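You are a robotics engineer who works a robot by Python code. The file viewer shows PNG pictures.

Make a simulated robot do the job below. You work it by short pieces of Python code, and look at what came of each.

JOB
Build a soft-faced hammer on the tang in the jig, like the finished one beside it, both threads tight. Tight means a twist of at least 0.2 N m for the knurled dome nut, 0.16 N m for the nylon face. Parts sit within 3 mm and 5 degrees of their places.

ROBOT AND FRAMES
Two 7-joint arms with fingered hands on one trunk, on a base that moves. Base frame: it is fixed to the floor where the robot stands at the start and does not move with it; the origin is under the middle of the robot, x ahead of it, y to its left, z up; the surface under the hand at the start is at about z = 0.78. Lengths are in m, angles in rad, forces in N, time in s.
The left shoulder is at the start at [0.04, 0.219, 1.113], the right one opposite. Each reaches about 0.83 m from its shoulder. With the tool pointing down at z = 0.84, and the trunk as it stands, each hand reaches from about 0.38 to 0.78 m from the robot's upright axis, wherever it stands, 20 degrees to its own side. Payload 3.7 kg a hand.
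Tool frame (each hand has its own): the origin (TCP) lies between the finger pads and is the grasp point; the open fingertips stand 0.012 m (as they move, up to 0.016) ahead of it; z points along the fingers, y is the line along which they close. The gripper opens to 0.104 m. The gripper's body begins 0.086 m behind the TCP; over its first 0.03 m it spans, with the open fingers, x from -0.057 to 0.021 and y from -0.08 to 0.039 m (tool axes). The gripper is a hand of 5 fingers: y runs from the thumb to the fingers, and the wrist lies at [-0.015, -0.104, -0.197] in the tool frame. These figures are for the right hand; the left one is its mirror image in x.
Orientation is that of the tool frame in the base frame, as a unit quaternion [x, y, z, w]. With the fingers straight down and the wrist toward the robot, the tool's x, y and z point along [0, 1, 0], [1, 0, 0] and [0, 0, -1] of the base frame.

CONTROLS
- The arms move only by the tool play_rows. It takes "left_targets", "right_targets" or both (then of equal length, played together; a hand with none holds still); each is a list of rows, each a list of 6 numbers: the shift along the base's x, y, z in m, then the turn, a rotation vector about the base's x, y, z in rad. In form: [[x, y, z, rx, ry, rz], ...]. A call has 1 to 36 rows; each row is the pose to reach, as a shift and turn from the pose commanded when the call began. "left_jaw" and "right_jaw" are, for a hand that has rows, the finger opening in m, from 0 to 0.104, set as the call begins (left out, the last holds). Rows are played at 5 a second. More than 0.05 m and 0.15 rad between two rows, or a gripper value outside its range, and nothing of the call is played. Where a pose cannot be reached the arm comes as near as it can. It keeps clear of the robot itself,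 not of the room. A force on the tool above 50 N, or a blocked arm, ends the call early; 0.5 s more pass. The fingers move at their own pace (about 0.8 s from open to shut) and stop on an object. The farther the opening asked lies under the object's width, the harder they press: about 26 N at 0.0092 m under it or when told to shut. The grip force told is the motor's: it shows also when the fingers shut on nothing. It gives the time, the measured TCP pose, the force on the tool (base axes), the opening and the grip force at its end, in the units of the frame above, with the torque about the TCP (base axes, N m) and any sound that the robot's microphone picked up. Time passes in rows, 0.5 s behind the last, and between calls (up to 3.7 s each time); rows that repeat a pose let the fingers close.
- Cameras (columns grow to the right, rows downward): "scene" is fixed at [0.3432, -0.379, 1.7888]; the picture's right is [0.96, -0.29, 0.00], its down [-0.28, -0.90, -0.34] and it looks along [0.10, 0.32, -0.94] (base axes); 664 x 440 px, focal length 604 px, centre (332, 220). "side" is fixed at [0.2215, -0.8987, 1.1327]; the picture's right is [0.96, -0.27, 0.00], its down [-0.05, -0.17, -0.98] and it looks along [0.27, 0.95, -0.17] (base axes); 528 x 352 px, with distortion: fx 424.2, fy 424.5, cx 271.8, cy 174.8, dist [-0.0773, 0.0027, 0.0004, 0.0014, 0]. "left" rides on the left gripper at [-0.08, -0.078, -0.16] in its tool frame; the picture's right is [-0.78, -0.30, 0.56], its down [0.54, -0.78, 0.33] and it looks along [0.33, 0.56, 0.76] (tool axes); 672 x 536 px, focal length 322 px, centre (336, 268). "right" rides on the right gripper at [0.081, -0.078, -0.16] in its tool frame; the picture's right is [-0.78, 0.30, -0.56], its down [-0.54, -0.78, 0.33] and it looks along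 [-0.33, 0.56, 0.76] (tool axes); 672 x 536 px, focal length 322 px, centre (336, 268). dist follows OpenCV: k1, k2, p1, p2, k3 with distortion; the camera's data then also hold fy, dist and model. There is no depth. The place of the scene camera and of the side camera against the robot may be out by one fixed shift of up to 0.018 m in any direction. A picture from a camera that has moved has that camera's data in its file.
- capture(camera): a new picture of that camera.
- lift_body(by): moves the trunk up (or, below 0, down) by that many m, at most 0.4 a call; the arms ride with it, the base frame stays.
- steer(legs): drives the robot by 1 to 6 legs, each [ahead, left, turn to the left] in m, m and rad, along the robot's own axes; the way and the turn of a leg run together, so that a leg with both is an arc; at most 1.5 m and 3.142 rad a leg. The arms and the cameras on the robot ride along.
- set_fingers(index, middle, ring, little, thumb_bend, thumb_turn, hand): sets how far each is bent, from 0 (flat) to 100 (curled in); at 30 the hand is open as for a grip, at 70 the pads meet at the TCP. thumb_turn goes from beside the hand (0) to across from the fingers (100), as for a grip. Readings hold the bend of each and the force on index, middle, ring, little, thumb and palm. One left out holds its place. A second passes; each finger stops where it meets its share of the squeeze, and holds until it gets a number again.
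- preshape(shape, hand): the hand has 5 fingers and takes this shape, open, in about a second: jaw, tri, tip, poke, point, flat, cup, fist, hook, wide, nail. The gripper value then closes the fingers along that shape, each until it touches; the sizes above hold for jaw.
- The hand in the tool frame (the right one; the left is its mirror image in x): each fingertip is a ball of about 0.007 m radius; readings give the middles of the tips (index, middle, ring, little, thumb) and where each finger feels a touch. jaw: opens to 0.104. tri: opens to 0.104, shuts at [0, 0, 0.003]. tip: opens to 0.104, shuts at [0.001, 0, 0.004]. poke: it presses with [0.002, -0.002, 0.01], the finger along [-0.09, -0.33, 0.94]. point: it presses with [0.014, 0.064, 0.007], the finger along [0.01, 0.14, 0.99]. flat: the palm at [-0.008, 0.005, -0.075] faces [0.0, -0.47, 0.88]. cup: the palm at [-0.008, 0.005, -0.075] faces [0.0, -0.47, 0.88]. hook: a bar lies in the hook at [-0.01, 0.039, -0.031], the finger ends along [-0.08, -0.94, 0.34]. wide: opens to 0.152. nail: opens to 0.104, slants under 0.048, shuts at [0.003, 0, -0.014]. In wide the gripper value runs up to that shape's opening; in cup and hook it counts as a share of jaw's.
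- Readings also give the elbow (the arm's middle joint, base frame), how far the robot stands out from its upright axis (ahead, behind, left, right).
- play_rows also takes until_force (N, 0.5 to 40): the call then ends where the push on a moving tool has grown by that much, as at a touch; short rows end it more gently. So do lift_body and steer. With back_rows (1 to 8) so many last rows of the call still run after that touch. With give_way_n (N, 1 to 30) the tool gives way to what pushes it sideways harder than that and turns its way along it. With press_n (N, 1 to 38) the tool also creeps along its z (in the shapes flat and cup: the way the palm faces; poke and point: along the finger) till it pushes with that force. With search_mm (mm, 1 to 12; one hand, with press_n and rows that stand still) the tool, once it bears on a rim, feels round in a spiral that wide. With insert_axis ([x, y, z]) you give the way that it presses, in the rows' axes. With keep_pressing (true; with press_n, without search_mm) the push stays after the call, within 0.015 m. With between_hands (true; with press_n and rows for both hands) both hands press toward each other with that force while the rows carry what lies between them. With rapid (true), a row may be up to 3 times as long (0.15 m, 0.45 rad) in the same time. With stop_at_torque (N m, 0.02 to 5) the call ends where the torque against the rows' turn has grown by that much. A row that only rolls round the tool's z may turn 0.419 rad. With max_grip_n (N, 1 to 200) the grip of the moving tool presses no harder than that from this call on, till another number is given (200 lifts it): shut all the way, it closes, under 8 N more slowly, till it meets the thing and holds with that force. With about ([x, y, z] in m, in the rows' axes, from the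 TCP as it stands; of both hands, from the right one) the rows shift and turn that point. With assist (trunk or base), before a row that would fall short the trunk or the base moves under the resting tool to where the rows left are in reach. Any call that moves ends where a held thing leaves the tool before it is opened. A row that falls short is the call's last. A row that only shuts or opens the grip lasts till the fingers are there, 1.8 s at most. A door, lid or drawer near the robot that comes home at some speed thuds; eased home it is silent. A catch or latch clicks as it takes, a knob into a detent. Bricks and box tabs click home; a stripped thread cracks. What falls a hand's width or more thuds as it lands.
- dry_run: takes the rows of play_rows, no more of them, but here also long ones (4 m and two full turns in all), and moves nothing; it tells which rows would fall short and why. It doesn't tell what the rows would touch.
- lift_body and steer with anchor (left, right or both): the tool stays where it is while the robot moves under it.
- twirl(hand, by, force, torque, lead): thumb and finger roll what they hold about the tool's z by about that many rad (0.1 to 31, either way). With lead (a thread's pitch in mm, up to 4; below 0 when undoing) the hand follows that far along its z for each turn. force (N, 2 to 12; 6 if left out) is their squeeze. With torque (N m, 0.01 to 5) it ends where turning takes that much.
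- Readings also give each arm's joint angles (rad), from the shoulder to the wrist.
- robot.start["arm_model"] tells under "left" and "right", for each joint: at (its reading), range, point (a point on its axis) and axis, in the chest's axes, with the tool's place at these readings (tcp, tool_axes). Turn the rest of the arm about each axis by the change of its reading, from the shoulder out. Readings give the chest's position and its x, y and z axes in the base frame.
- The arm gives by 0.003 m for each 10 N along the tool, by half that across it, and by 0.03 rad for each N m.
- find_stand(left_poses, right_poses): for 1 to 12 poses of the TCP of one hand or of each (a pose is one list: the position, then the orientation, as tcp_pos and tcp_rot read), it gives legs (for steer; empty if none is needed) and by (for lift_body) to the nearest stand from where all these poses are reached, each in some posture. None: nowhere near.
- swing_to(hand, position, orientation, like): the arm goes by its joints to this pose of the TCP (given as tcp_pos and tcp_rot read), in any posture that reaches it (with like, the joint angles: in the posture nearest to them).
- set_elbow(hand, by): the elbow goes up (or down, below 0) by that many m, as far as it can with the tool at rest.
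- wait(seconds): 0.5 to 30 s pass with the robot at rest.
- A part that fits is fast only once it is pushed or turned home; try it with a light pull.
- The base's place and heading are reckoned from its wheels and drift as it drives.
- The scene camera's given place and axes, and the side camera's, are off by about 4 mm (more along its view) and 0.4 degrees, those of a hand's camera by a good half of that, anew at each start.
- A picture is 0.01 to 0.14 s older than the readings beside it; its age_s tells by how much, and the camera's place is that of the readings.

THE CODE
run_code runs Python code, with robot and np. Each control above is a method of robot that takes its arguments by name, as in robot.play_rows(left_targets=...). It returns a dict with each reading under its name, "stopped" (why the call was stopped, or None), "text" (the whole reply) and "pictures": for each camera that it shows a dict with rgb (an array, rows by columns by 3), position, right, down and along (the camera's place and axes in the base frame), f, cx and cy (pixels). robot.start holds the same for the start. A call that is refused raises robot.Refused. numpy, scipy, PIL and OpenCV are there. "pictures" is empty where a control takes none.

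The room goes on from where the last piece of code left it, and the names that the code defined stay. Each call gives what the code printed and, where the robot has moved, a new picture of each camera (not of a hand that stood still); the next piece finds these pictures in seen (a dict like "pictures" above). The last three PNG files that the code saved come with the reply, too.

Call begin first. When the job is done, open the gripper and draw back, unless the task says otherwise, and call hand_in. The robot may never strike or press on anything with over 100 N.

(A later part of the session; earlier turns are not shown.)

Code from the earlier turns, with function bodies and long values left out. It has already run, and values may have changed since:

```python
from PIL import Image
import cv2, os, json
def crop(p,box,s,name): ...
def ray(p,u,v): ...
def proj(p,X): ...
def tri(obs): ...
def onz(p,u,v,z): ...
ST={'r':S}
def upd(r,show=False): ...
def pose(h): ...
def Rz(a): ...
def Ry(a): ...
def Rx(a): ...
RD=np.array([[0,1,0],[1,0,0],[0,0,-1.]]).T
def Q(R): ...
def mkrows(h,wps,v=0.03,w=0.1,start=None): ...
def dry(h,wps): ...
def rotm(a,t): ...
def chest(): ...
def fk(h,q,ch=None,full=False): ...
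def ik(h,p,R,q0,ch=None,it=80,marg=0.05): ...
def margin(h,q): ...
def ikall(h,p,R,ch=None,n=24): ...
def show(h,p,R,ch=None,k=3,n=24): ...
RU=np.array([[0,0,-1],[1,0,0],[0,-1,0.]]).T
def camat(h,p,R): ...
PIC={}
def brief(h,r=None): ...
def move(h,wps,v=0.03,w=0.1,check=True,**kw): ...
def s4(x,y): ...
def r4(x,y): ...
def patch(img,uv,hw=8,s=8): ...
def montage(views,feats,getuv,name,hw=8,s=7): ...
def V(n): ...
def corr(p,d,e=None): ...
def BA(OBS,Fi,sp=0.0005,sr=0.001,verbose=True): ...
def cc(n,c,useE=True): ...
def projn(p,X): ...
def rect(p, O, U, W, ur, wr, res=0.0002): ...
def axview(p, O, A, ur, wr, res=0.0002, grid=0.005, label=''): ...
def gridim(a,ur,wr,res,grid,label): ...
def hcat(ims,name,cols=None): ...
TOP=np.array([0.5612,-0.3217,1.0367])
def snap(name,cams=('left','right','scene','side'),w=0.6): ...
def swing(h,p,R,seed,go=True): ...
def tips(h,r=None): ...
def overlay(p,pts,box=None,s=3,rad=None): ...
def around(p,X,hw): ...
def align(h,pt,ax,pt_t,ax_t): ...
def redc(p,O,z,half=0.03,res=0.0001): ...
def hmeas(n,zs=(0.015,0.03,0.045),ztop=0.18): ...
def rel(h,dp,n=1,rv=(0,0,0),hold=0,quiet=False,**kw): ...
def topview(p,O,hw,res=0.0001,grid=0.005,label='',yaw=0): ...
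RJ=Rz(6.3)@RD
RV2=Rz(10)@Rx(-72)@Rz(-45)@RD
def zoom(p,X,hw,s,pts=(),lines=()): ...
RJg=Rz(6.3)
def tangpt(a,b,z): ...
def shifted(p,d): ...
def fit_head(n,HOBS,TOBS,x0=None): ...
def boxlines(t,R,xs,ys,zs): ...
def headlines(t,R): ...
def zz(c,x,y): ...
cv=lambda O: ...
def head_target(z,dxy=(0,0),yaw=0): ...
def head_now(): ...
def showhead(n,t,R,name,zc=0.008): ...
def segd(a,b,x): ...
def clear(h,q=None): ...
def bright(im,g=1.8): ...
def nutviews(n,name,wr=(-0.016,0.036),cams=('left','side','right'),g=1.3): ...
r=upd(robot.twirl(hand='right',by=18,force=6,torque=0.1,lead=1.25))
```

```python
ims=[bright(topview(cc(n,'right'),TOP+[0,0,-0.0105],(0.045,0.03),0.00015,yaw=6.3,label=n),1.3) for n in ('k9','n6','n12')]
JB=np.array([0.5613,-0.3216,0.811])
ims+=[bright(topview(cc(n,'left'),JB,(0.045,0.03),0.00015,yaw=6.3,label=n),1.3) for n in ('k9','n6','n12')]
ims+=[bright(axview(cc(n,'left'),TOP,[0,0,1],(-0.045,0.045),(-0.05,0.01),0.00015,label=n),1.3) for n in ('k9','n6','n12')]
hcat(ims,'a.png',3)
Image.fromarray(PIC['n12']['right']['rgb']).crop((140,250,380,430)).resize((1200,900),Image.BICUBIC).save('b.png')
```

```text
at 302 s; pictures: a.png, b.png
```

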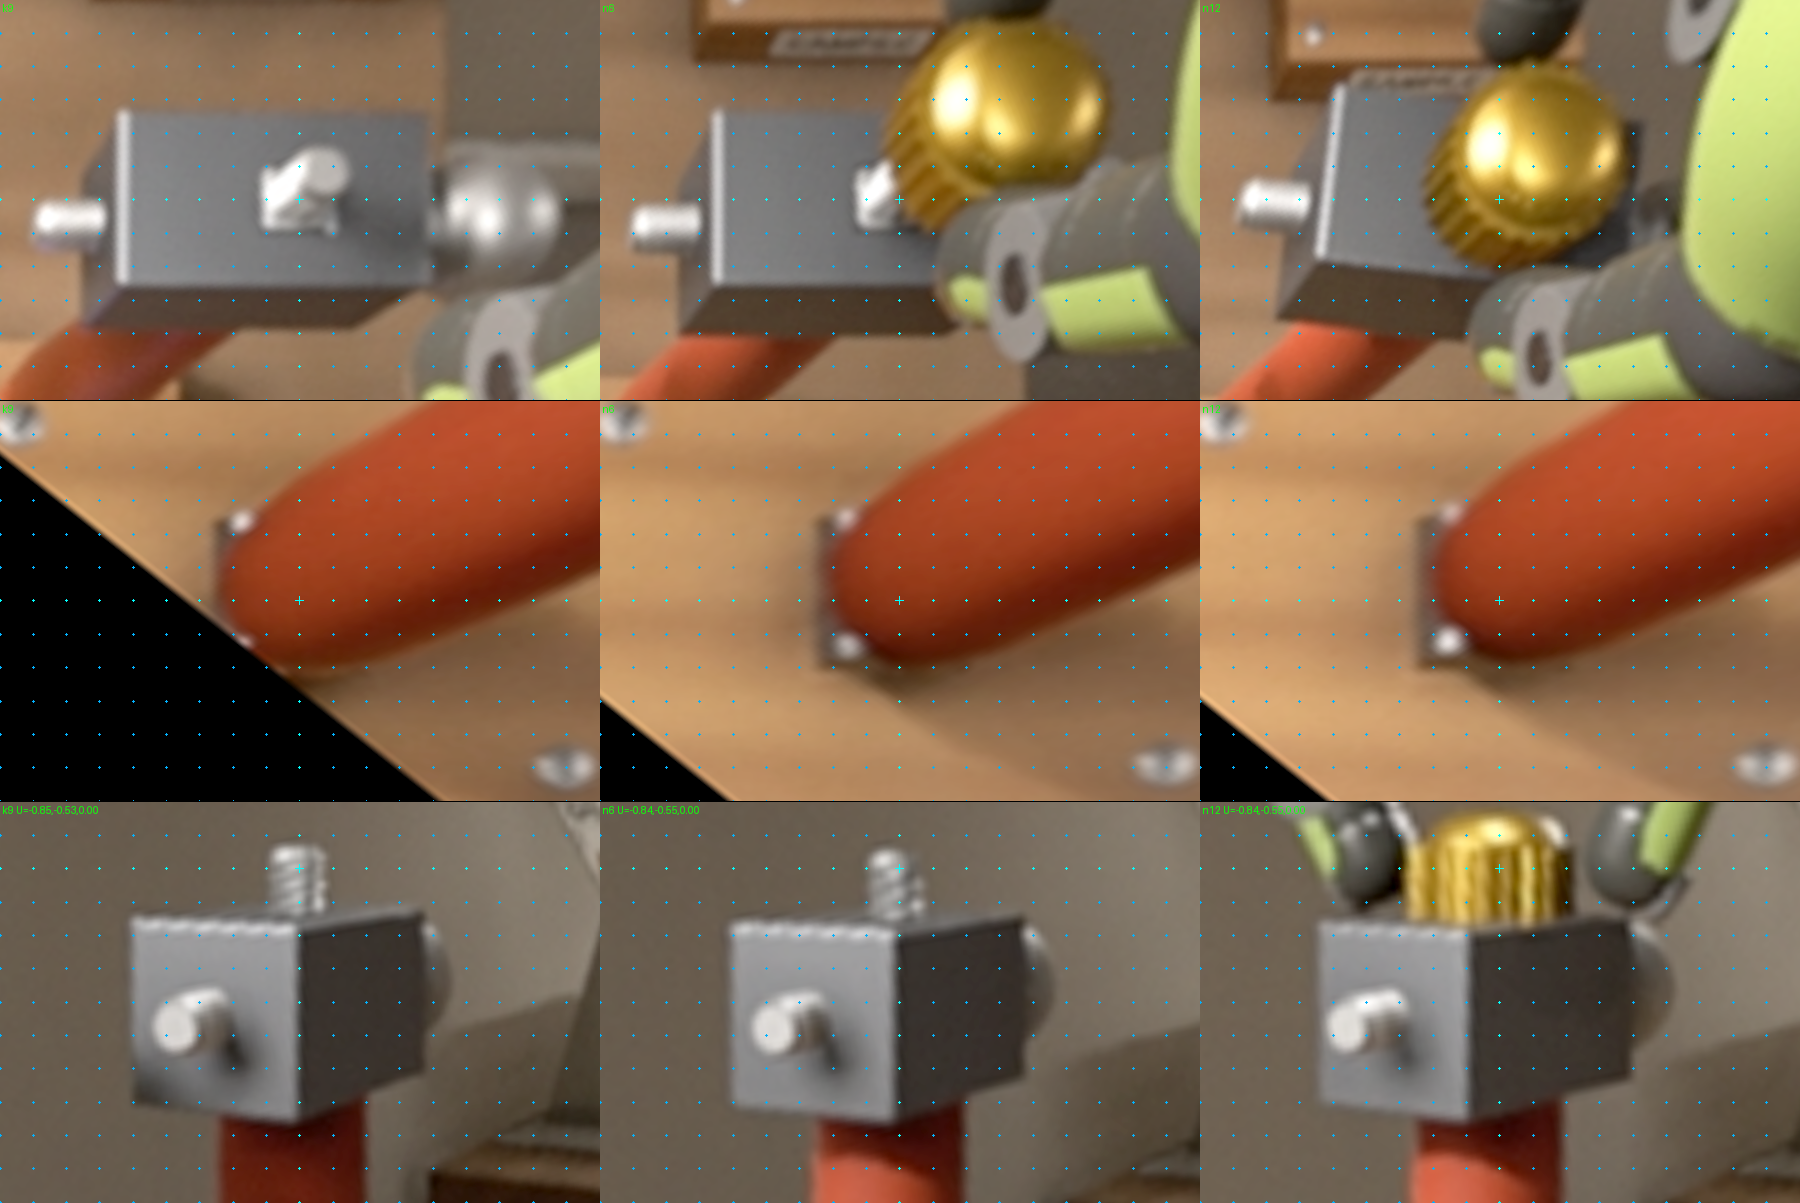

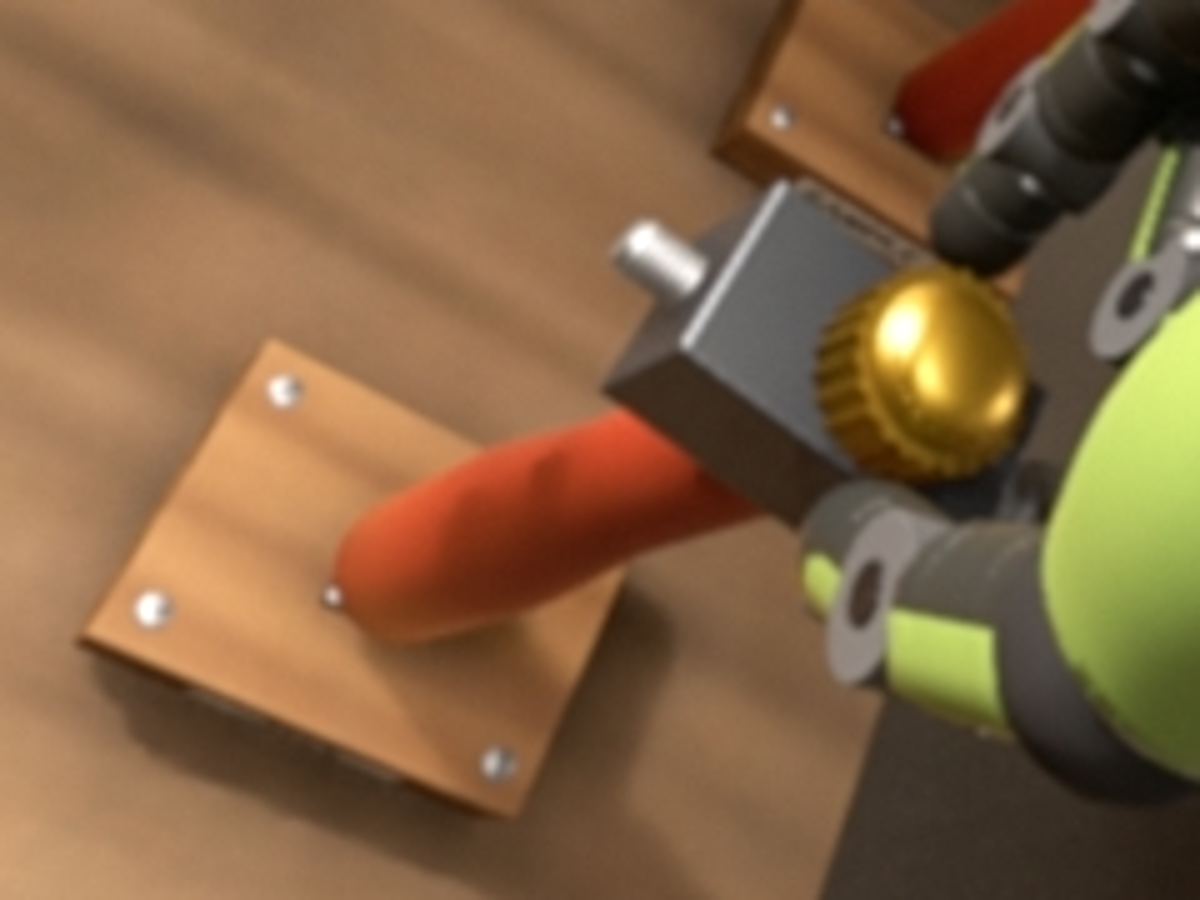

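```python
RUJ=Rz(6.3)@RU
pH=tangpt(0,23,-24); print(pH, ST['r']['left_joint angles'], ST['r']['chest position'])
show('left',pH,RUJ,k=8,n=50)
for roll in (0,-20,-45,-70):
    Rr=RUJ@Rz(roll); print('roll',roll,Rr[:,0].round(2)); show('left',tangpt(0,50,-23),Rr,k=3,n=30)
FP=np.array([0.4154,-0.0623,0.795])
for yaw in (0,-30,-60,-90):
    print('yaw',yaw); show('left',FP,Rz(yaw)@RD,k=2,n=20)
print(RV2[:,0])
```

```text
[ 0.5587 -0.2988  1.0127] [1.096, 0.133, -1.538, 1.604, -0.815, -0.539, 2.627] [0.0606, 0.0485, 1.1366]
left [ 0.5587 -0.2988  1.0127] 24
    m 0.14 [ 0.99 -0.26 -1.34  1.2   2.67  0.55 -0.23] elb [0.35 0.17 0.98]
    m 0.12 [ 1.42 -0.28 -1.88  1.2  -0.39 -0.74 -2.69] elb [0.4  0.16 1.09]
    m 0.12 [ 1.29 -0.25 -1.71  1.2  -0.43 -0.69 -2.89] elb [0.39 0.17 1.05]
    m 0.10 [ 0.88 -0.3  -1.19  1.2  -0.45 -0.49  2.7 ] elb [0.33 0.16 0.95]
    m 0.10 [ 1.47 -0.3  -1.95  1.2  -0.36 -0.77 -2.6 ] elb [0.4  0.16 1.1 ]
    m 0.10 [ 0.86 -0.31 -1.16  1.2   2.7   0.48 -0.49] elb [0.33 0.16 0.95]
    m 0.07 [ 0.8  -0.33 -1.08  1.2  -0.42 -0.45  2.51] elb [0.32 0.15 0.94]
    m 0.06 [ 1.25 -0.25 -1.67  1.2  -0.45 -0.67 -2.94] elb [0.39 0.17 1.04]
roll 0 [ 0.  0. -1.]
left [ 0.5557 -0.272   1.0137] 15
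    m 0.22 [ 1.4  -0.18 -1.84  1.33 -0.4  -0.77 -2.75] elb [0.4  0.19 1.08]
    m 0.16 [ 1.06 -0.16 -1.43  1.33  2.7   0.62 -0.13] elb [0.37 0.2  0.99]
    m 0.16 [ 1.04 -0.16 -1.41  1.33  2.7   0.61 -0.16] elb [0.37 0.2  0.98]
roll -20 [-0.34 -0.04 -0.94]
left [ 0.5557 -0.272   1.0137] 10
    m 0.16 [ 1.69 -0.25 -2.06  1.37 -0.02 -0.7  -2.36] elb [0.4  0.17 1.17]
    m 0.11 [ 1.39 -0.15 -1.7   1.37  0.   -0.7  -2.89] elb [0.4  0.2  1.08]
    m 0.08 [ 1.37 -0.15 -1.69  1.37  0.   -0.7  -2.92] elb [0.4  0.2  1.07]
roll -45 [-0.7  -0.08 -0.71]
left [ 0.5557 -0.272   1.0137] 13
    m 0.25 [ 1.54 -0.15 -1.73  1.35 -2.57  0.58  0.26] elb [0.41 0.2  1.12]
    m 0.20 [ 1.58 -0.16 -1.79  1.35  0.57 -0.55 -2.8 ] elb [0.41 0.2  1.14]
    m 0.18 [ 1.76 -0.22 -2.    1.35  0.48 -0.45 -2.43] elb [0.4  0.18 1.19]
roll -70 [-0.93 -0.1  -0.34]
left [ 0.5557 -0.272   1.0137] 13
    m 0.25 [ 1.43 -0.15 -1.48  1.23 -1.96  0.67 -0.16] elb [0.41 0.2  1.09]
    m 0.23 [ 1.69 -0.17 -1.84  1.23 -1.7   0.4  -0.02] elb [0.41 0.19 1.17]
    m 0.21 [ 1.76 -0.19 -1.93  1.23 -1.62  0.32 -0.  ] elb [0.4  0.19 1.19]
yaw 0
left [ 0.4154 -0.0623  0.795 ] 11
    m 0.31 [ 1.37 -0.1  -1.9   1.82  0.71 -1.61  2.04] elb [0.41 0.22 1.07]
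    m 0.24 [ 1.13 -0.04 -1.7   1.82  0.49 -1.76  1.82] elb [0.38 0.24 1.  ]
yaw -30
left [ 0.4154 -0.0623  0.795 ] 5
    m 0.54 [ 1.12  0.13 -1.67  1.92  0.47 -1.41  1.34] elb [0.38 0.29 1.  ]
    m 0.53 [ 0.97  0.14 -1.53  1.92  0.39 -1.48  1.19] elb [0.36 0.29 0.96]
yaw -60
left [ 0.4154 -0.0623  0.795 ] 10
    m 0.62 [ 1.05  0.25 -1.53  1.89  0.69 -1.1   0.65] elb [0.37 0.33 0.98]
    m 0.62 [ 0.88  0.23 -1.35  1.89  0.64 -1.21  0.49] elb [0.34 0.32 0.94]
yaw -90
left [ 0.4154 -0.0623  0.795 ] 9
    m 0.66 [ 1.15  0.26 -1.56  1.73  1.23 -0.89 -0.12] elb [0.38 0.33 1.01]
    m 0.55 [ 0.72  0.14 -1.05  1.73  0.96 -1.32 -0.36] elb [0.32 0.3  0.91]
[ 0.6584  0.338  -0.6725]
at 302 s; pictures: none, as the robot has not moved
```

```python
rel('right',[0,0,0],3,right_jaw=0.044)
rel('right',[0,0,0.07],7)
move('left',[([0.50,-0.02,1.08],RV2)])
r=upd(robot.steer(legs=[[0.0,-0.10,0.0]])); print(r['stopped'],r['robot x, y, heading'],r['chest position']); brief('right'); brief('left')
show('left',pH,RUJ,k=5,n=40)
```

```text
right stop: None | p [ 0.5603 -0.3205  1.0396] F [0.0, 0.3, 0.4] T [0.03, -0.01, 0.02] gap 0.0422 grip 0.0 ff [0.0, 0.1, 0.0, 0.0, 0.0, 0.0] elb [0.1966, -0.4688, 1.1676] q [1.869, 1.293, -1.597, 1.796, 1.452, -1.208, 0.421]
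   > right joints allow a turn about the tool's z of: [2.793, -1.92]
right stop: None | p [ 0.5621 -0.3207  1.1098] F [-1.1, 0.0, 0.4] T [0.02, 0.0, -0.02] gap 0.0423 grip 0.1 ff [0.0, 0.0, 0.0, 0.0, 0.0, 0.0] elb [0.2117, -0.4578, 1.1873] q [1.967, 1.222, -1.503, 1.693, 1.525, -1.382, 0.375]
   > right joints allow a turn about the tool's z of: [2.443, -1.745]
left stop: None | p [ 0.5009 -0.0219  1.0809] F [0.3, -0.4, 0.2] T [-0.02, 0.01, 0.01] gap 0.1038 grip 0.0 ff [0.1, 0.0, 0.0, 0.0, 0.0, 0.0] elb [0.3355, 0.4695, 1.0642] q [1.271, 0.731, -1.506, 2.159, -0.583, -0.489, 2.599]
   > left joints allow a turn about the tool's z of: [0.349, -2.269]
    err mm [ 0.9 -1.9  0.9] deg [ 0.1772 -0.0404 -0.2363]
None [0.056, -0.0515, 0.003] [0.0607, -0.0515, 1.1374]
right stop: None | p [ 0.5616 -0.4187  1.1088] F [-1.1, -0.7, 0.0] T [-0.01, 0.04, -0.03] gap 0.0423 grip 0.0 ff [0.0, 0.0, 0.0, 0.1, 0.1, 0.0] elb [0.2168, -0.5625, 1.1896] q [1.963, 1.225, -1.504, 1.696, 1.524, -1.377, 0.375]
left stop: None | p [ 0.501  -0.1202  1.0805] F [0.2, 0.0, -0.3] T [0.01, 0.05, 0.02] gap 0.1038 grip 0.0 ff [0.0, 0.0, 0.0, 0.0, 0.0, 0.0] elb [0.3356, 0.3696, 1.0671] q [1.269, 0.731, -1.504, 2.159, -0.585, -0.487, 2.601]
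left [ 0.5587 -0.2988  1.0127] 22
    m 0.41 [ 1.52  0.01 -1.98  1.57 -0.44 -0.85 -2.58] elb [0.42 0.15 1.12]
    m 0.36 [ 0.73 -0.04 -1.05  1.57 -0.18 -0.51  2.32] elb [0.32 0.14 0.91]
    m 0.34 [ 0.7  -0.06 -1.01  1.57 -0.15 -0.51  2.26] elb [0.31 0.13 0.9 ]
    m 0.26 [ 0.58 -0.14 -0.87  1.57 -0.01 -0.49  1.93] elb [0.28 0.11 0.88]
    m 0.21 [ 0.94  0.05 -1.3   1.57 -0.35 -0.58  2.79] elb [0.36 0.17 0.95]
at 309 s; pictures: scene, right, left, side
```

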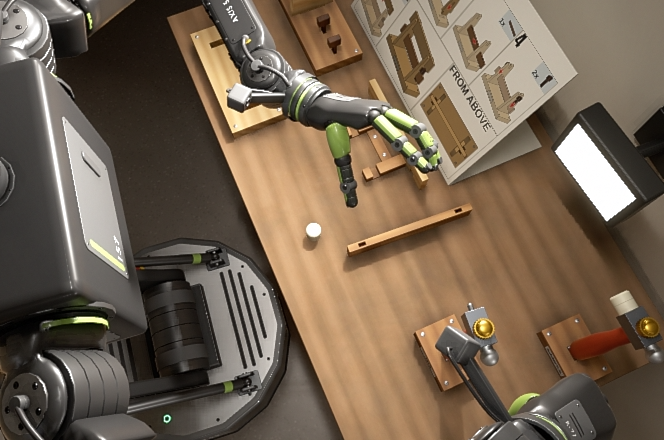

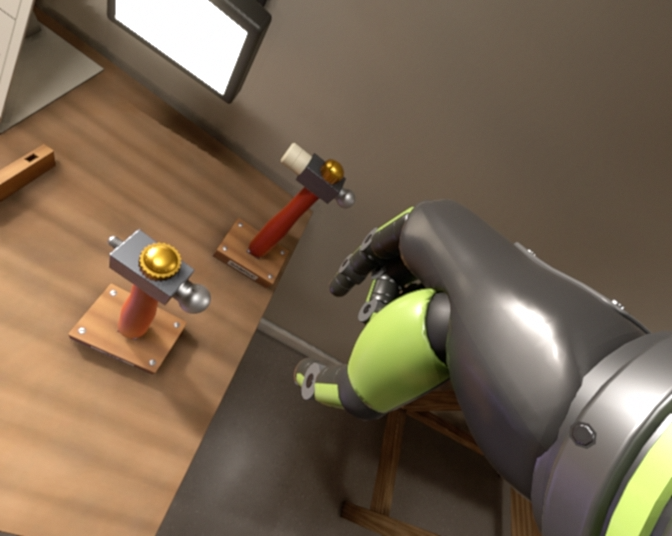

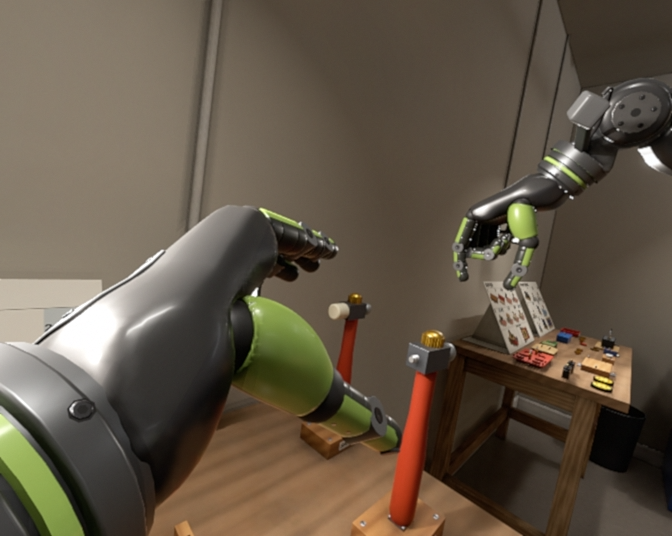

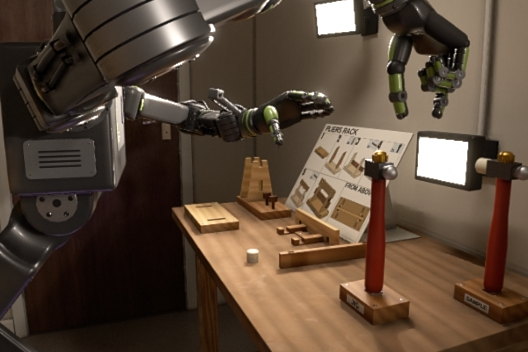

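```python
swing('left',[0.53,-0.15,1.08],RUJ,[1.4,0.5,-1.75,2.0,2.6,0.7,0.4],go=False)
swing('left',[0.53,-0.15,1.08],RUJ,[1.6,0.5,-1.95,2.0,-0.5,-0.8,-2.5],go=False)
```

```text
goal q [ 1.54  0.55 -1.8   2.09  2.78  0.75  0.29] 0.00015574897007173373
   0.0 [ 0.501 -0.119  1.082] x [ 0.66  0.34 -0.67] z [ 0.17 -0.94 -0.31] elb [0.34 0.37 1.06] wr [0.4  0.08 1.06]
   0.17 [ 0.454 -0.144  1.035] x [ 0.58  0.31 -0.75] z [-0.12 -0.88 -0.46] elb [0.35 0.36 1.07] wr [0.4  0.07 1.06]
   0.33 [ 0.399 -0.159  1.037] x [ 0.5   0.16 -0.85] z [-0.39 -0.83 -0.39] elb [0.35 0.35 1.08] wr [0.4  0.06 1.06]
   0.5 [ 0.374 -0.166  1.075] x [ 0.38 -0.03 -0.92] z [-0.52 -0.83 -0.19] elb [0.36 0.34 1.09] wr [0.4  0.06 1.06]
   0.67 [ 0.398 -0.17   1.117] x [ 0.25 -0.17 -0.95] z [-0.46 -0.89  0.03] elb [0.37 0.34 1.1 ] wr [0.4  0.05 1.06]
   0.83 [ 0.461 -0.167  1.125] x [ 0.15 -0.17 -0.97] z [-0.21 -0.97  0.14] elb [0.37 0.33 1.11] wr [0.4  0.04 1.06]
   1.0 [ 0.53 -0.15  1.08] x [ 0. -0. -1.] z [ 0.11 -0.99  0.  ] elb [0.38 0.32 1.13] wr [0.4  0.03 1.06]
goal q [ 1.72  0.5  -1.99  2.09 -0.43 -0.82 -2.63] 0.00017239905050977605
   0.0 [ 0.501 -0.119  1.082] x [ 0.66  0.34 -0.67] z [ 0.17 -0.94 -0.31] elb [0.34 0.37 1.06] wr [0.4  0.08 1.06]
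   0.17 [ 0.525 -0.117  1.056] x [0.79 0.6  0.14] z [ 0.58 -0.65 -0.49] elb [0.35 0.36 1.08] wr [0.4  0.07 1.06]
   0.33 [ 0.553 -0.105  1.056] x [0.35 0.38 0.86] z [ 0.91 -0.35 -0.22] elb [0.36 0.35 1.1 ] wr [0.4  0.06 1.06]
   0.5 [ 0.566 -0.1    1.08 ] x [-0.33 -0.17  0.93] z [ 0.92 -0.27  0.28] elb [0.37 0.34 1.11] wr [0.4  0.05 1.06]
   0.67 [ 0.559 -0.111  1.105] x [-0.75 -0.6   0.28] z [ 0.62 -0.49  0.61] elb [0.37 0.33 1.13] wr [0.4  0.04 1.06]
   0.83 [ 0.54  -0.133  1.107] x [-0.6  -0.54 -0.6 ] z [ 0.25 -0.83  0.5 ] elb [0.38 0.32 1.15] wr [0.4  0.04 1.06]
   1.0 [ 0.53 -0.15  1.08] x [ 0. -0. -1.] z [ 0.11 -0.99  0.  ] elb [0.38 0.31 1.17] wr [0.4  0.03 1.06]
at 309 s; pictures: none, as the robot has not moved
```

```python
swing('left',[0.53,-0.15,1.08],RUJ,[1.6,0.5,-1.95,2.0,-0.5,-0.8,-2.5])
upd(robot.preshape(shape='tip',hand='left'))
move('left',[(tangpt(0,75,-25),RUJ)],v=0.015,jaw=0.05,hold=1)
move('right',[([0.561,-0.36,1.09],RJ)],v=0.015,hold=1)
d=snap('g1')
def headtop(n,cams=('right','left','scene')):
    return [bright(topview(cc(n,c),TOP+[0,0,-0.0105],(0.06,0.04),0.0002,yaw=6.3,label=n+c),1.3) for c in cams]
hcat(headtop('g1'),'a.png')
print(tips('left'))
```

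```text
goal q [ 1.72  0.5  -1.99  2.09 -0.43 -0.82 -2.63] 0.00017239905050977605
   0.0 [ 0.501 -0.119  1.082] x [ 0.66  0.34 -0.67] z [ 0.17 -0.94 -0.31] elb [0.34 0.37 1.06] wr [0.4  0.08 1.06]
   0.17 [ 0.525 -0.117  1.056] x [0.79 0.6  0.14] z [ 0.58 -0.65 -0.49] elb [0.35 0.36 1.08] wr [0.4  0.07 1.06]
   0.33 [ 0.553 -0.105  1.056] x [0.35 0.38 0.86] z [ 0.91 -0.35 -0.22] elb [0.36 0.35 1.1 ] wr [0.4  0.06 1.06]
   0.5 [ 0.566 -0.1    1.08 ] x [-0.33 -0.17  0.93] z [ 0.92 -0.27  0.28] elb [0.37 0.34 1.11] wr [0.4  0.05 1.06]
   0.67 [ 0.559 -0.111  1.105] x [-0.75 -0.6   0.28] z [ 0.62 -0.49  0.61] elb [0.37 0.33 1.13] wr [0.4  0.04 1.06]
   0.83 [ 0.54  -0.133  1.107] x [-0.6  -0.54 -0.6 ] z [ 0.25 -0.83  0.5 ] elb [0.38 0.32 1.15] wr [0.4  0.04 1.06]
   1.0 [ 0.53 -0.15  1.08] x [ 0. -0. -1.] z [ 0.11 -0.99  0.  ] elb [0.38 0.31 1.17] wr [0.4  0.03 1.06]
left stop: None | p [ 0.5303 -0.1498  1.0808] F [0.1, -0.2, 0.3] T [-0.03, -0.03, 0.01] gap 0.1039 grip 0.0 ff [0.0, 0.0, 0.0, 0.0, 0.1, 0.1] elb [0.3806, 0.308, 1.1717] q [1.712, 0.508, -1.99, 2.089, -0.429, -0.817, -2.632]
left stop: None | p [ 0.5532 -0.2468  1.012 ] F [-0.4, 0.1, 0.1] T [-0.02, 0.0, 0.03] gap 0.0481 grip 0.0 ff [0.1, 0.1, 0.1, 0.0, 0.0, 0.1] elb [0.4086, 0.2123, 1.1137] q [1.511, 0.18, -1.972, 1.737, -0.517, -0.855, -2.601]
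   > left joints allow a turn about the tool's z of: [2.269, -6.283]
    err mm [0.2301 0.3529 0.3   ] deg [-0.1622 -0.1811 -0.0516]
right stop: None | p [ 0.5599 -0.3604  1.0906] F [0.2, -0.3, -0.2] T [-0.01, 0.03, -0.02] gap 0.0423 grip 0.1 ff [0.0, 0.1, 0.1, 0.0, 0.0, 0.0] elb [0.2359, -0.5511, 1.1893] q [1.909, 1.162, -1.497, 1.831, 1.445, -1.361, 0.586]
   > right joints allow a turn about the tool's z of: [2.443, -1.92]
    err mm [-1.1 -0.4  0.6] deg [ 0.1707 -0.1529 -0.1381]
[[ 0.5854 -0.2473  1.0117]
 [ 0.5451 -0.2005  1.0029]
 [ 0.5397 -0.193   0.9864]
 [ 0.5394 -0.1863  0.9753]
 [ 0.521  -0.2534  1.0116]]
at 320 s; pictures: scene, right, left, side, a.png
```

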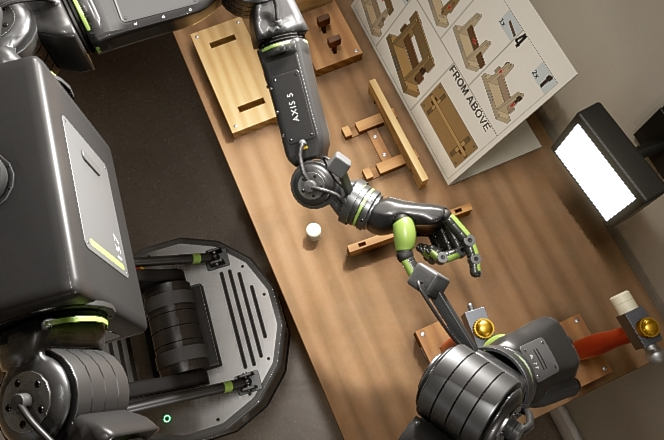

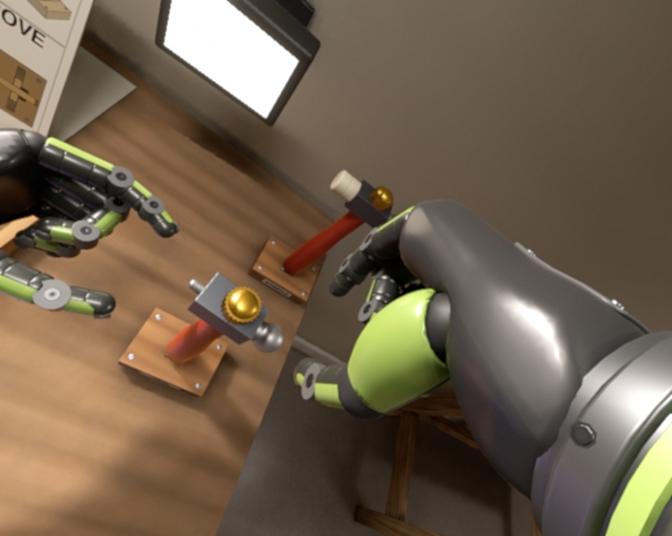

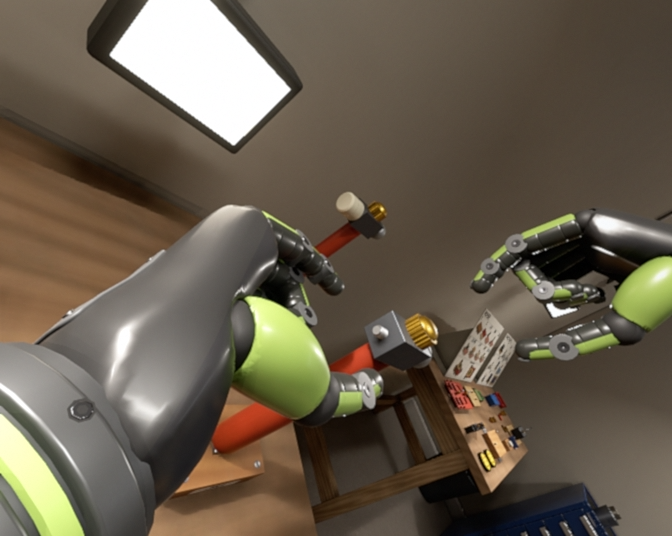

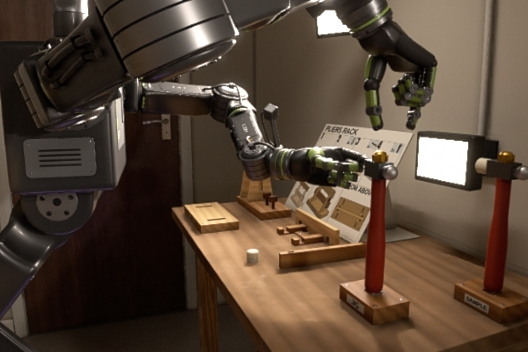

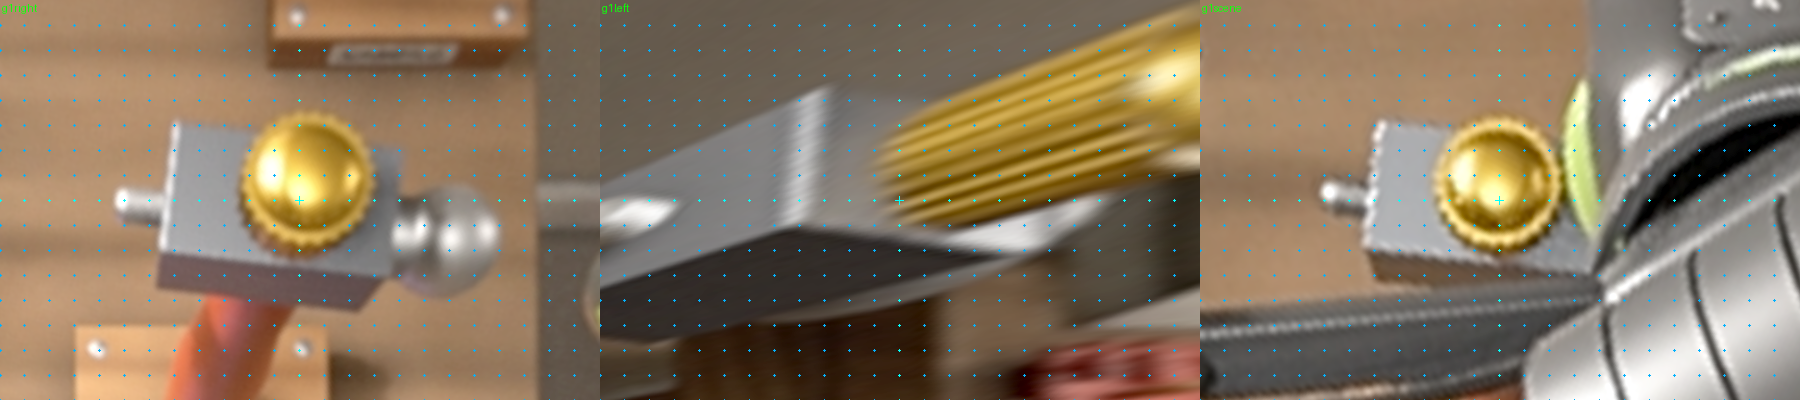

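```python
def headyaw(n,c='right',z=-0.0105):
    p=cc(n,c); res=0.0001; U=RJg@np.array([0,-1,0]);W=RJg@np.array([1,0,0])
    a=rect(p,TOP+[0,0,z],U,W,(-0.031,-0.020),(-0.018,0.018),res).astype(float).mean(2)
    a=cv2.GaussianBlur(a,(0,0),2); rid=a-0.5*(np.roll(a,14,1)+np.roll(a,-14,1)); rid[:,:14]=0; rid[:,-14:]=0
    best=None; ys=np.arange(90,271)
    for ang in np.arange(-12,12,0.1):
        for x0 in range(20,90):
            xs=np.clip(np.round(x0+np.tan(np.radians(ang))*(ys-180)).astype(int),0,a.shape[1]-1); s=rid[ys,xs].mean()
            if best is None or s>best[0]: best=(s,ang,x0)
    return round(best[1],1),round(-31+best[2]*0.1,1),round(best[0],1)
print([headyaw(n) for n in ('k9','n6','n11','n12','g1')])
Rh=Rz(-6.7)@RUJ
move('left',[(tangpt(3,45,-25),Rh),(tangpt(2.8,23,-25),Rh)],v=0.005,until_force=3)
d=snap('g2'); hcat(headtop('g2',('right','scene'))+[bright(zoom(cc('g2','left'),tangpt(0,20,-24),66,3))],'a.png')
```

```text
[(np.float64(-0.6), -26.7, np.float64(84.7)), (np.float64(-0.3), -27.4, np.float64(89.1)), (np.float64(-1.3), -26.4, np.float64(93.3)), (np.float64(-6.8), -26.1, np.float64(91.3)), (np.float64(-6.8), -26.5, np.float64(69.7))]
left stop: None | p [ 0.5608 -0.2993  1.0129] F [-0.4, 0.5, 0.1] T [-0.02, -0.02, -0.01] gap 0.0481 grip 0.1 ff [0.1, 0.0, 0.0, 0.1, 0.0, 0.0] elb [0.4103, 0.1737, 1.1064] q [1.489, 0.061, -1.934, 1.525, -0.595, -0.656, -2.51]
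   > left joints allow a turn about the tool's z of: [1.745, -2.618]
    err mm [-0.6592 -0.7684  1.2   ] deg [ 0.1718 -0.0579  0.1134]
at 324 s; pictures: scene, left, side, a.png
```

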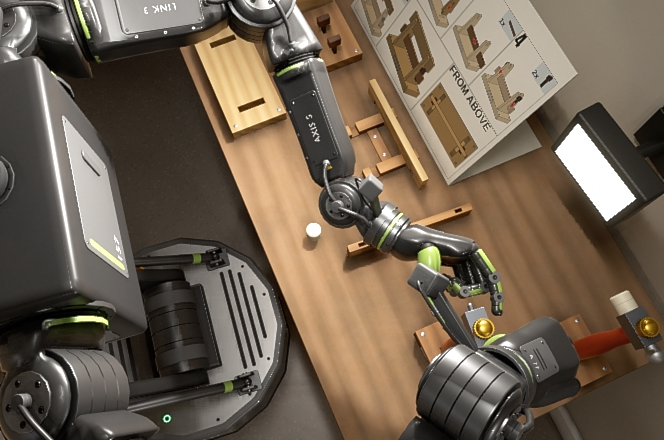

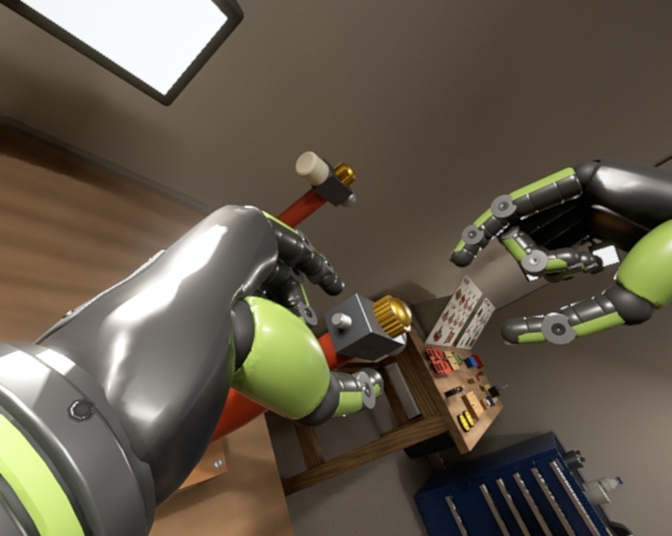

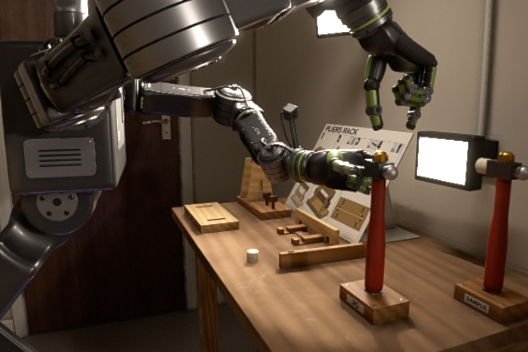

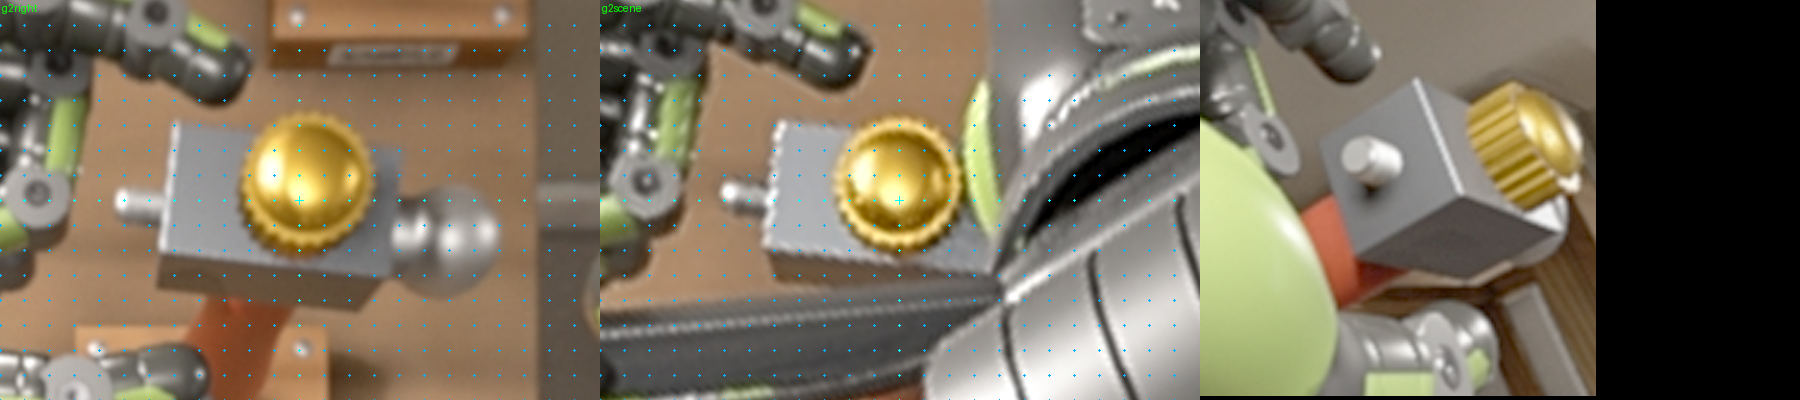

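```python
rel('left',[0.0015,0,0],1,quiet=True)
r=upd(robot.play_rows(left_targets=[[0]*6]*7,left_jaw=0.0,max_grip_n=14)); brief('left'); print(r.get('left_mean force'),r.get('left_touch'))
d=snap('g3'); print(headyaw('g3'))
p,R=pose('left'); ab=(TOP-p); ab[2]=0
r=rel('left',[0,0,0],7,rv=(0,0,np.radians(7)),hold=2,about=ab.tolist(),until_force=8); print(r.get('left_mean force'))
d=snap('g4'); print(headyaw('g4'))
hcat(headtop('g3',('right','scene'))+headtop('g4',('right','scene')),'a.png',2)
```

```text
left stop: None | p [ 0.5634 -0.2977  1.011 ] F [0.7, -0.7, 0.3] T [-0.01, 0.0, 0.02] gap 0.0192 grip 13.4 ff [13.6, 0.0, 0.1, 0.1, 13.4, 0.0] elb [0.4103, 0.1737, 1.1064] q [1.489, 0.061, -1.934, 1.518, -0.597, -0.653, -2.506]
   > left joints allow a turn about the tool's z of: [1.745, -2.443]
[0.32, -0.08, 0.06] [[0.0001, 0.0123, 0.0041], None, None, None, [0.0007, -0.0138, 0.0032]]
(np.float64(-6.6), -27.0, np.float64(63.0))
left stop: None | p [ 0.5583 -0.298   1.0127] F [1.1, 0.4, 0.2] T [0.0, 0.04, -0.07] gap 0.0191 grip 14.1 ff [13.4, 0.0, 0.1, 0.1, 13.0, 0.1] elb [0.4143, 0.158, 1.108] q [1.499, 0.019, -1.955, 1.574, -0.45, -0.845, -2.615]
   > left joints allow a turn about the tool's z of: [2.269, -1.222]
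[0.41, 0.44, 0.21]
(np.float64(-1.7), -25.9, np.float64(69.7))
at 330 s; pictures: scene, left, side, a.png
```

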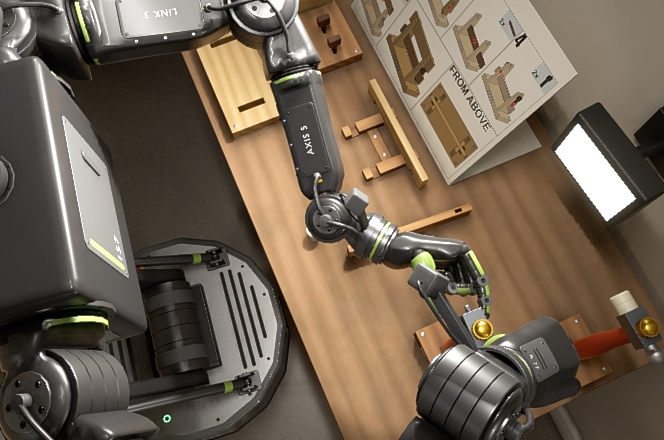

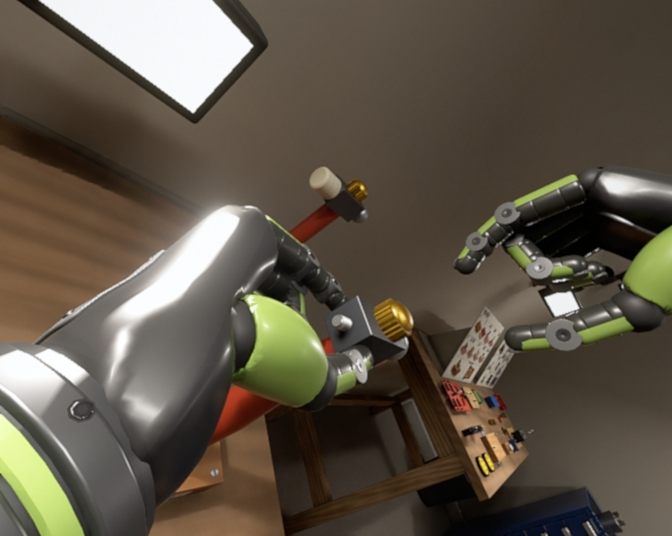

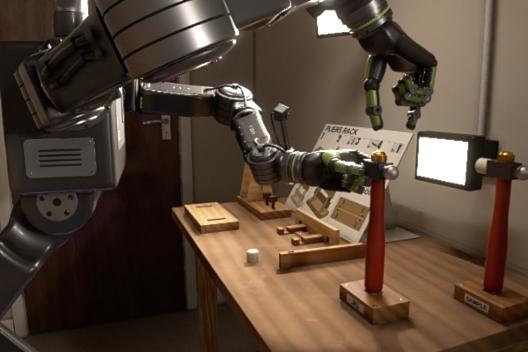

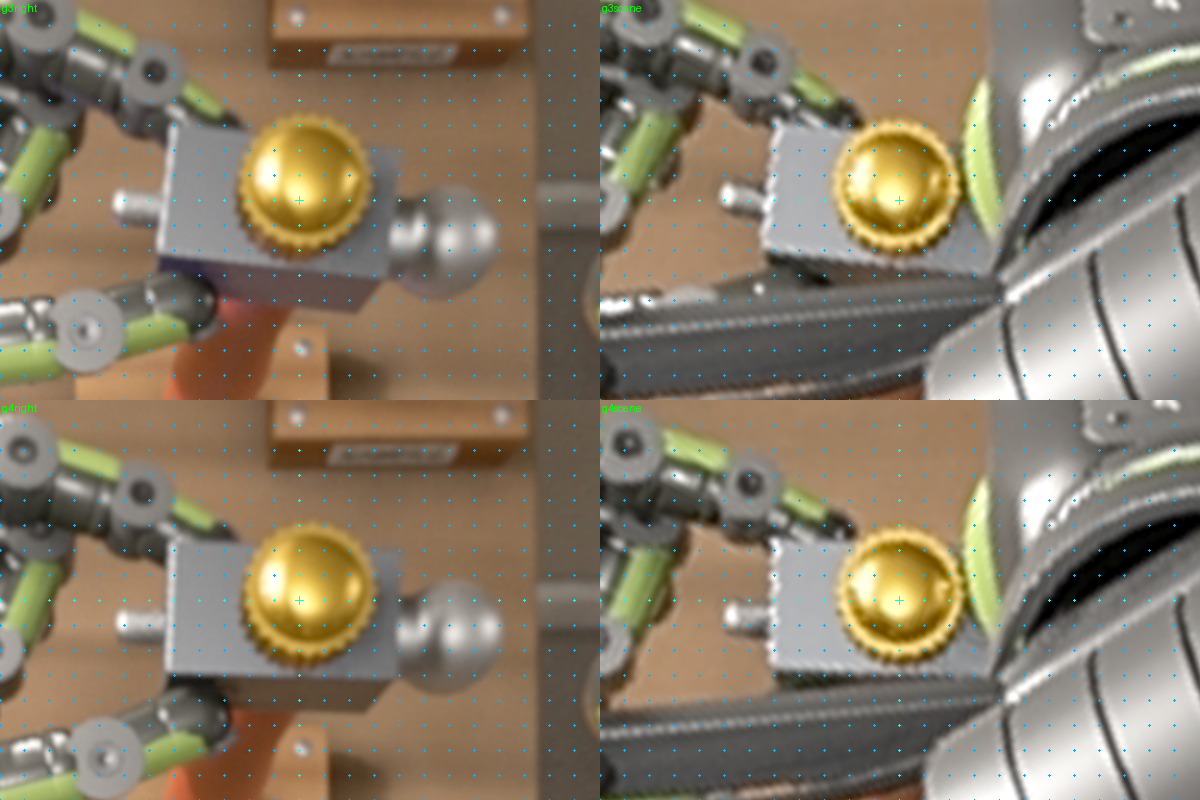

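```python
r=rel('left',[0.0006,0,0],3,rv=(0,0,np.radians(2.5)),hold=2); print(r.get('left_mean force'))
move('right',[([0.560,-0.321,1.075],RJ),([0.5605,-0.321,1.055],RJ)],v=0.01,jaw=0.036,hold=1)
d=snap('g5'); print(headyaw('g5'))
def nuthand(n):
    p=np.array(PIC[n]['state']['right_tcp_pos'])
    return [bright(topview(cc(n,'right'),TOP+[0,0,0.0015],(0.04,0.04),0.00015,yaw=6.3,label=n),1.3),bright(axview(cc(n,'left'),TOP,[0,0,1],(-0.04,0.04),(-0.04,0.04),0.00015),1.3),bright(axview(cc(n,'side'),TOP,[0,0,1],(-0.04,0.04),(-0.04,0.04),0.00015),1.3)]
hcat(nuthand('g5'),'a.png')
```

```text
left stop: None | p [ 0.5586 -0.2979  1.0125] F [1.0, 0.7, 0.8] T [0.02, 0.0, -0.13] gap 0.0192 grip 13.4 ff [13.8, 0.0, 0.0, 0.0, 13.1, 0.1] elb [0.4133, 0.155, 1.112] q [1.501, 0.003, -1.955, 1.583, -0.405, -0.901, -2.646]
   > left joints allow a turn about the tool's z of: [2.269, -1.222]
[0.55, 0.8, 0.15]
right stop: None | p [ 0.559  -0.3212  1.054 ] F [-0.1, 0.4, -0.4] T [-0.03, 0.02, 0.01] gap 0.0374 grip 0.1 ff [0.0, 0.1, 0.1, 0.0, 0.0, 0.1] elb [0.25, -0.5412, 1.1849] q [1.876, 1.11, -1.559, 1.913, 1.377, -1.304, 0.735]
   > right joints allow a turn about the tool's z of: [2.793, -2.269]
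    err mm [-1.5 -0.2 -1. ] deg [ 0.2203  0.4176 -0.0616]
(np.float64(-1.7), -26.2, np.float64(102.3))
at 334 s; pictures: scene, right, side, a.png
```

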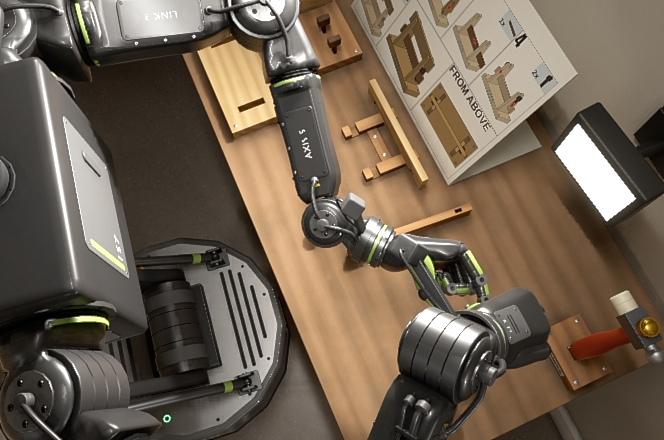

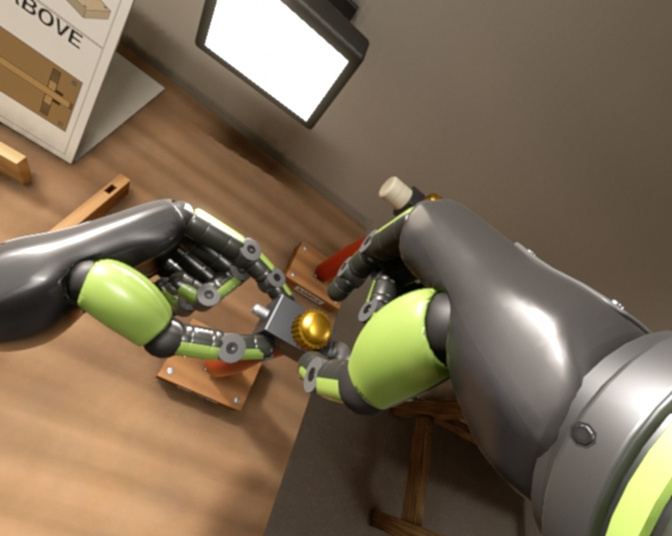

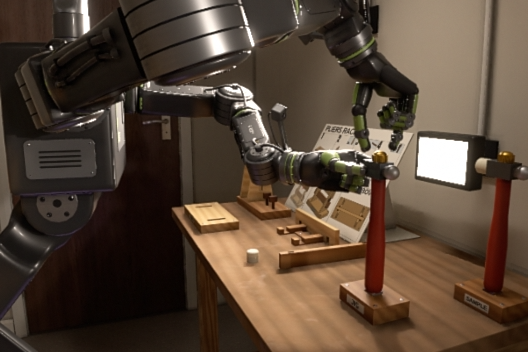

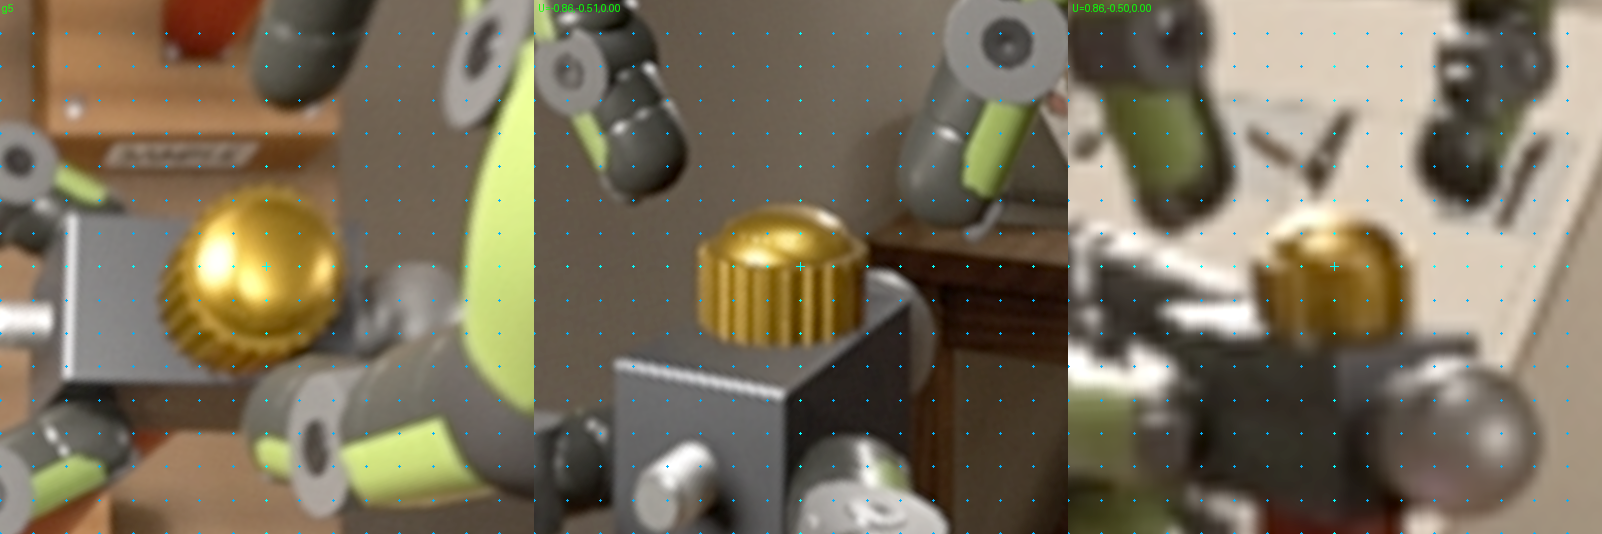

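```python
names=['h13','k9','n6','n12','g1','g3','g4','g5']
ims=[bright(axview(cc(n,'side'),JB,[0,0,1],(-0.022,0.022),(-0.014,0.012),0.0001,grid=1,label=n),1.5) for n in names]
ims+=[bright(topview(cc(n,'scene'),JB,(0.022,0.022),0.0001,grid=1,yaw=6.3,label=n),1.2).crop((0,0,440,440)) for n in ['h13','n0','g1','g4']]
hcat(ims,'a.png',4)
ims=[bright(topview(cc(n,'right'),JB,(0.05,0.04),0.0002,grid=1,yaw=6.3,label=n),1.2) for n in ['k9','n6','n12','g1','g3','g4']]
hcat(ims,'b.png',3)
```

```text
at 334 s; pictures: a.png, b.png
```

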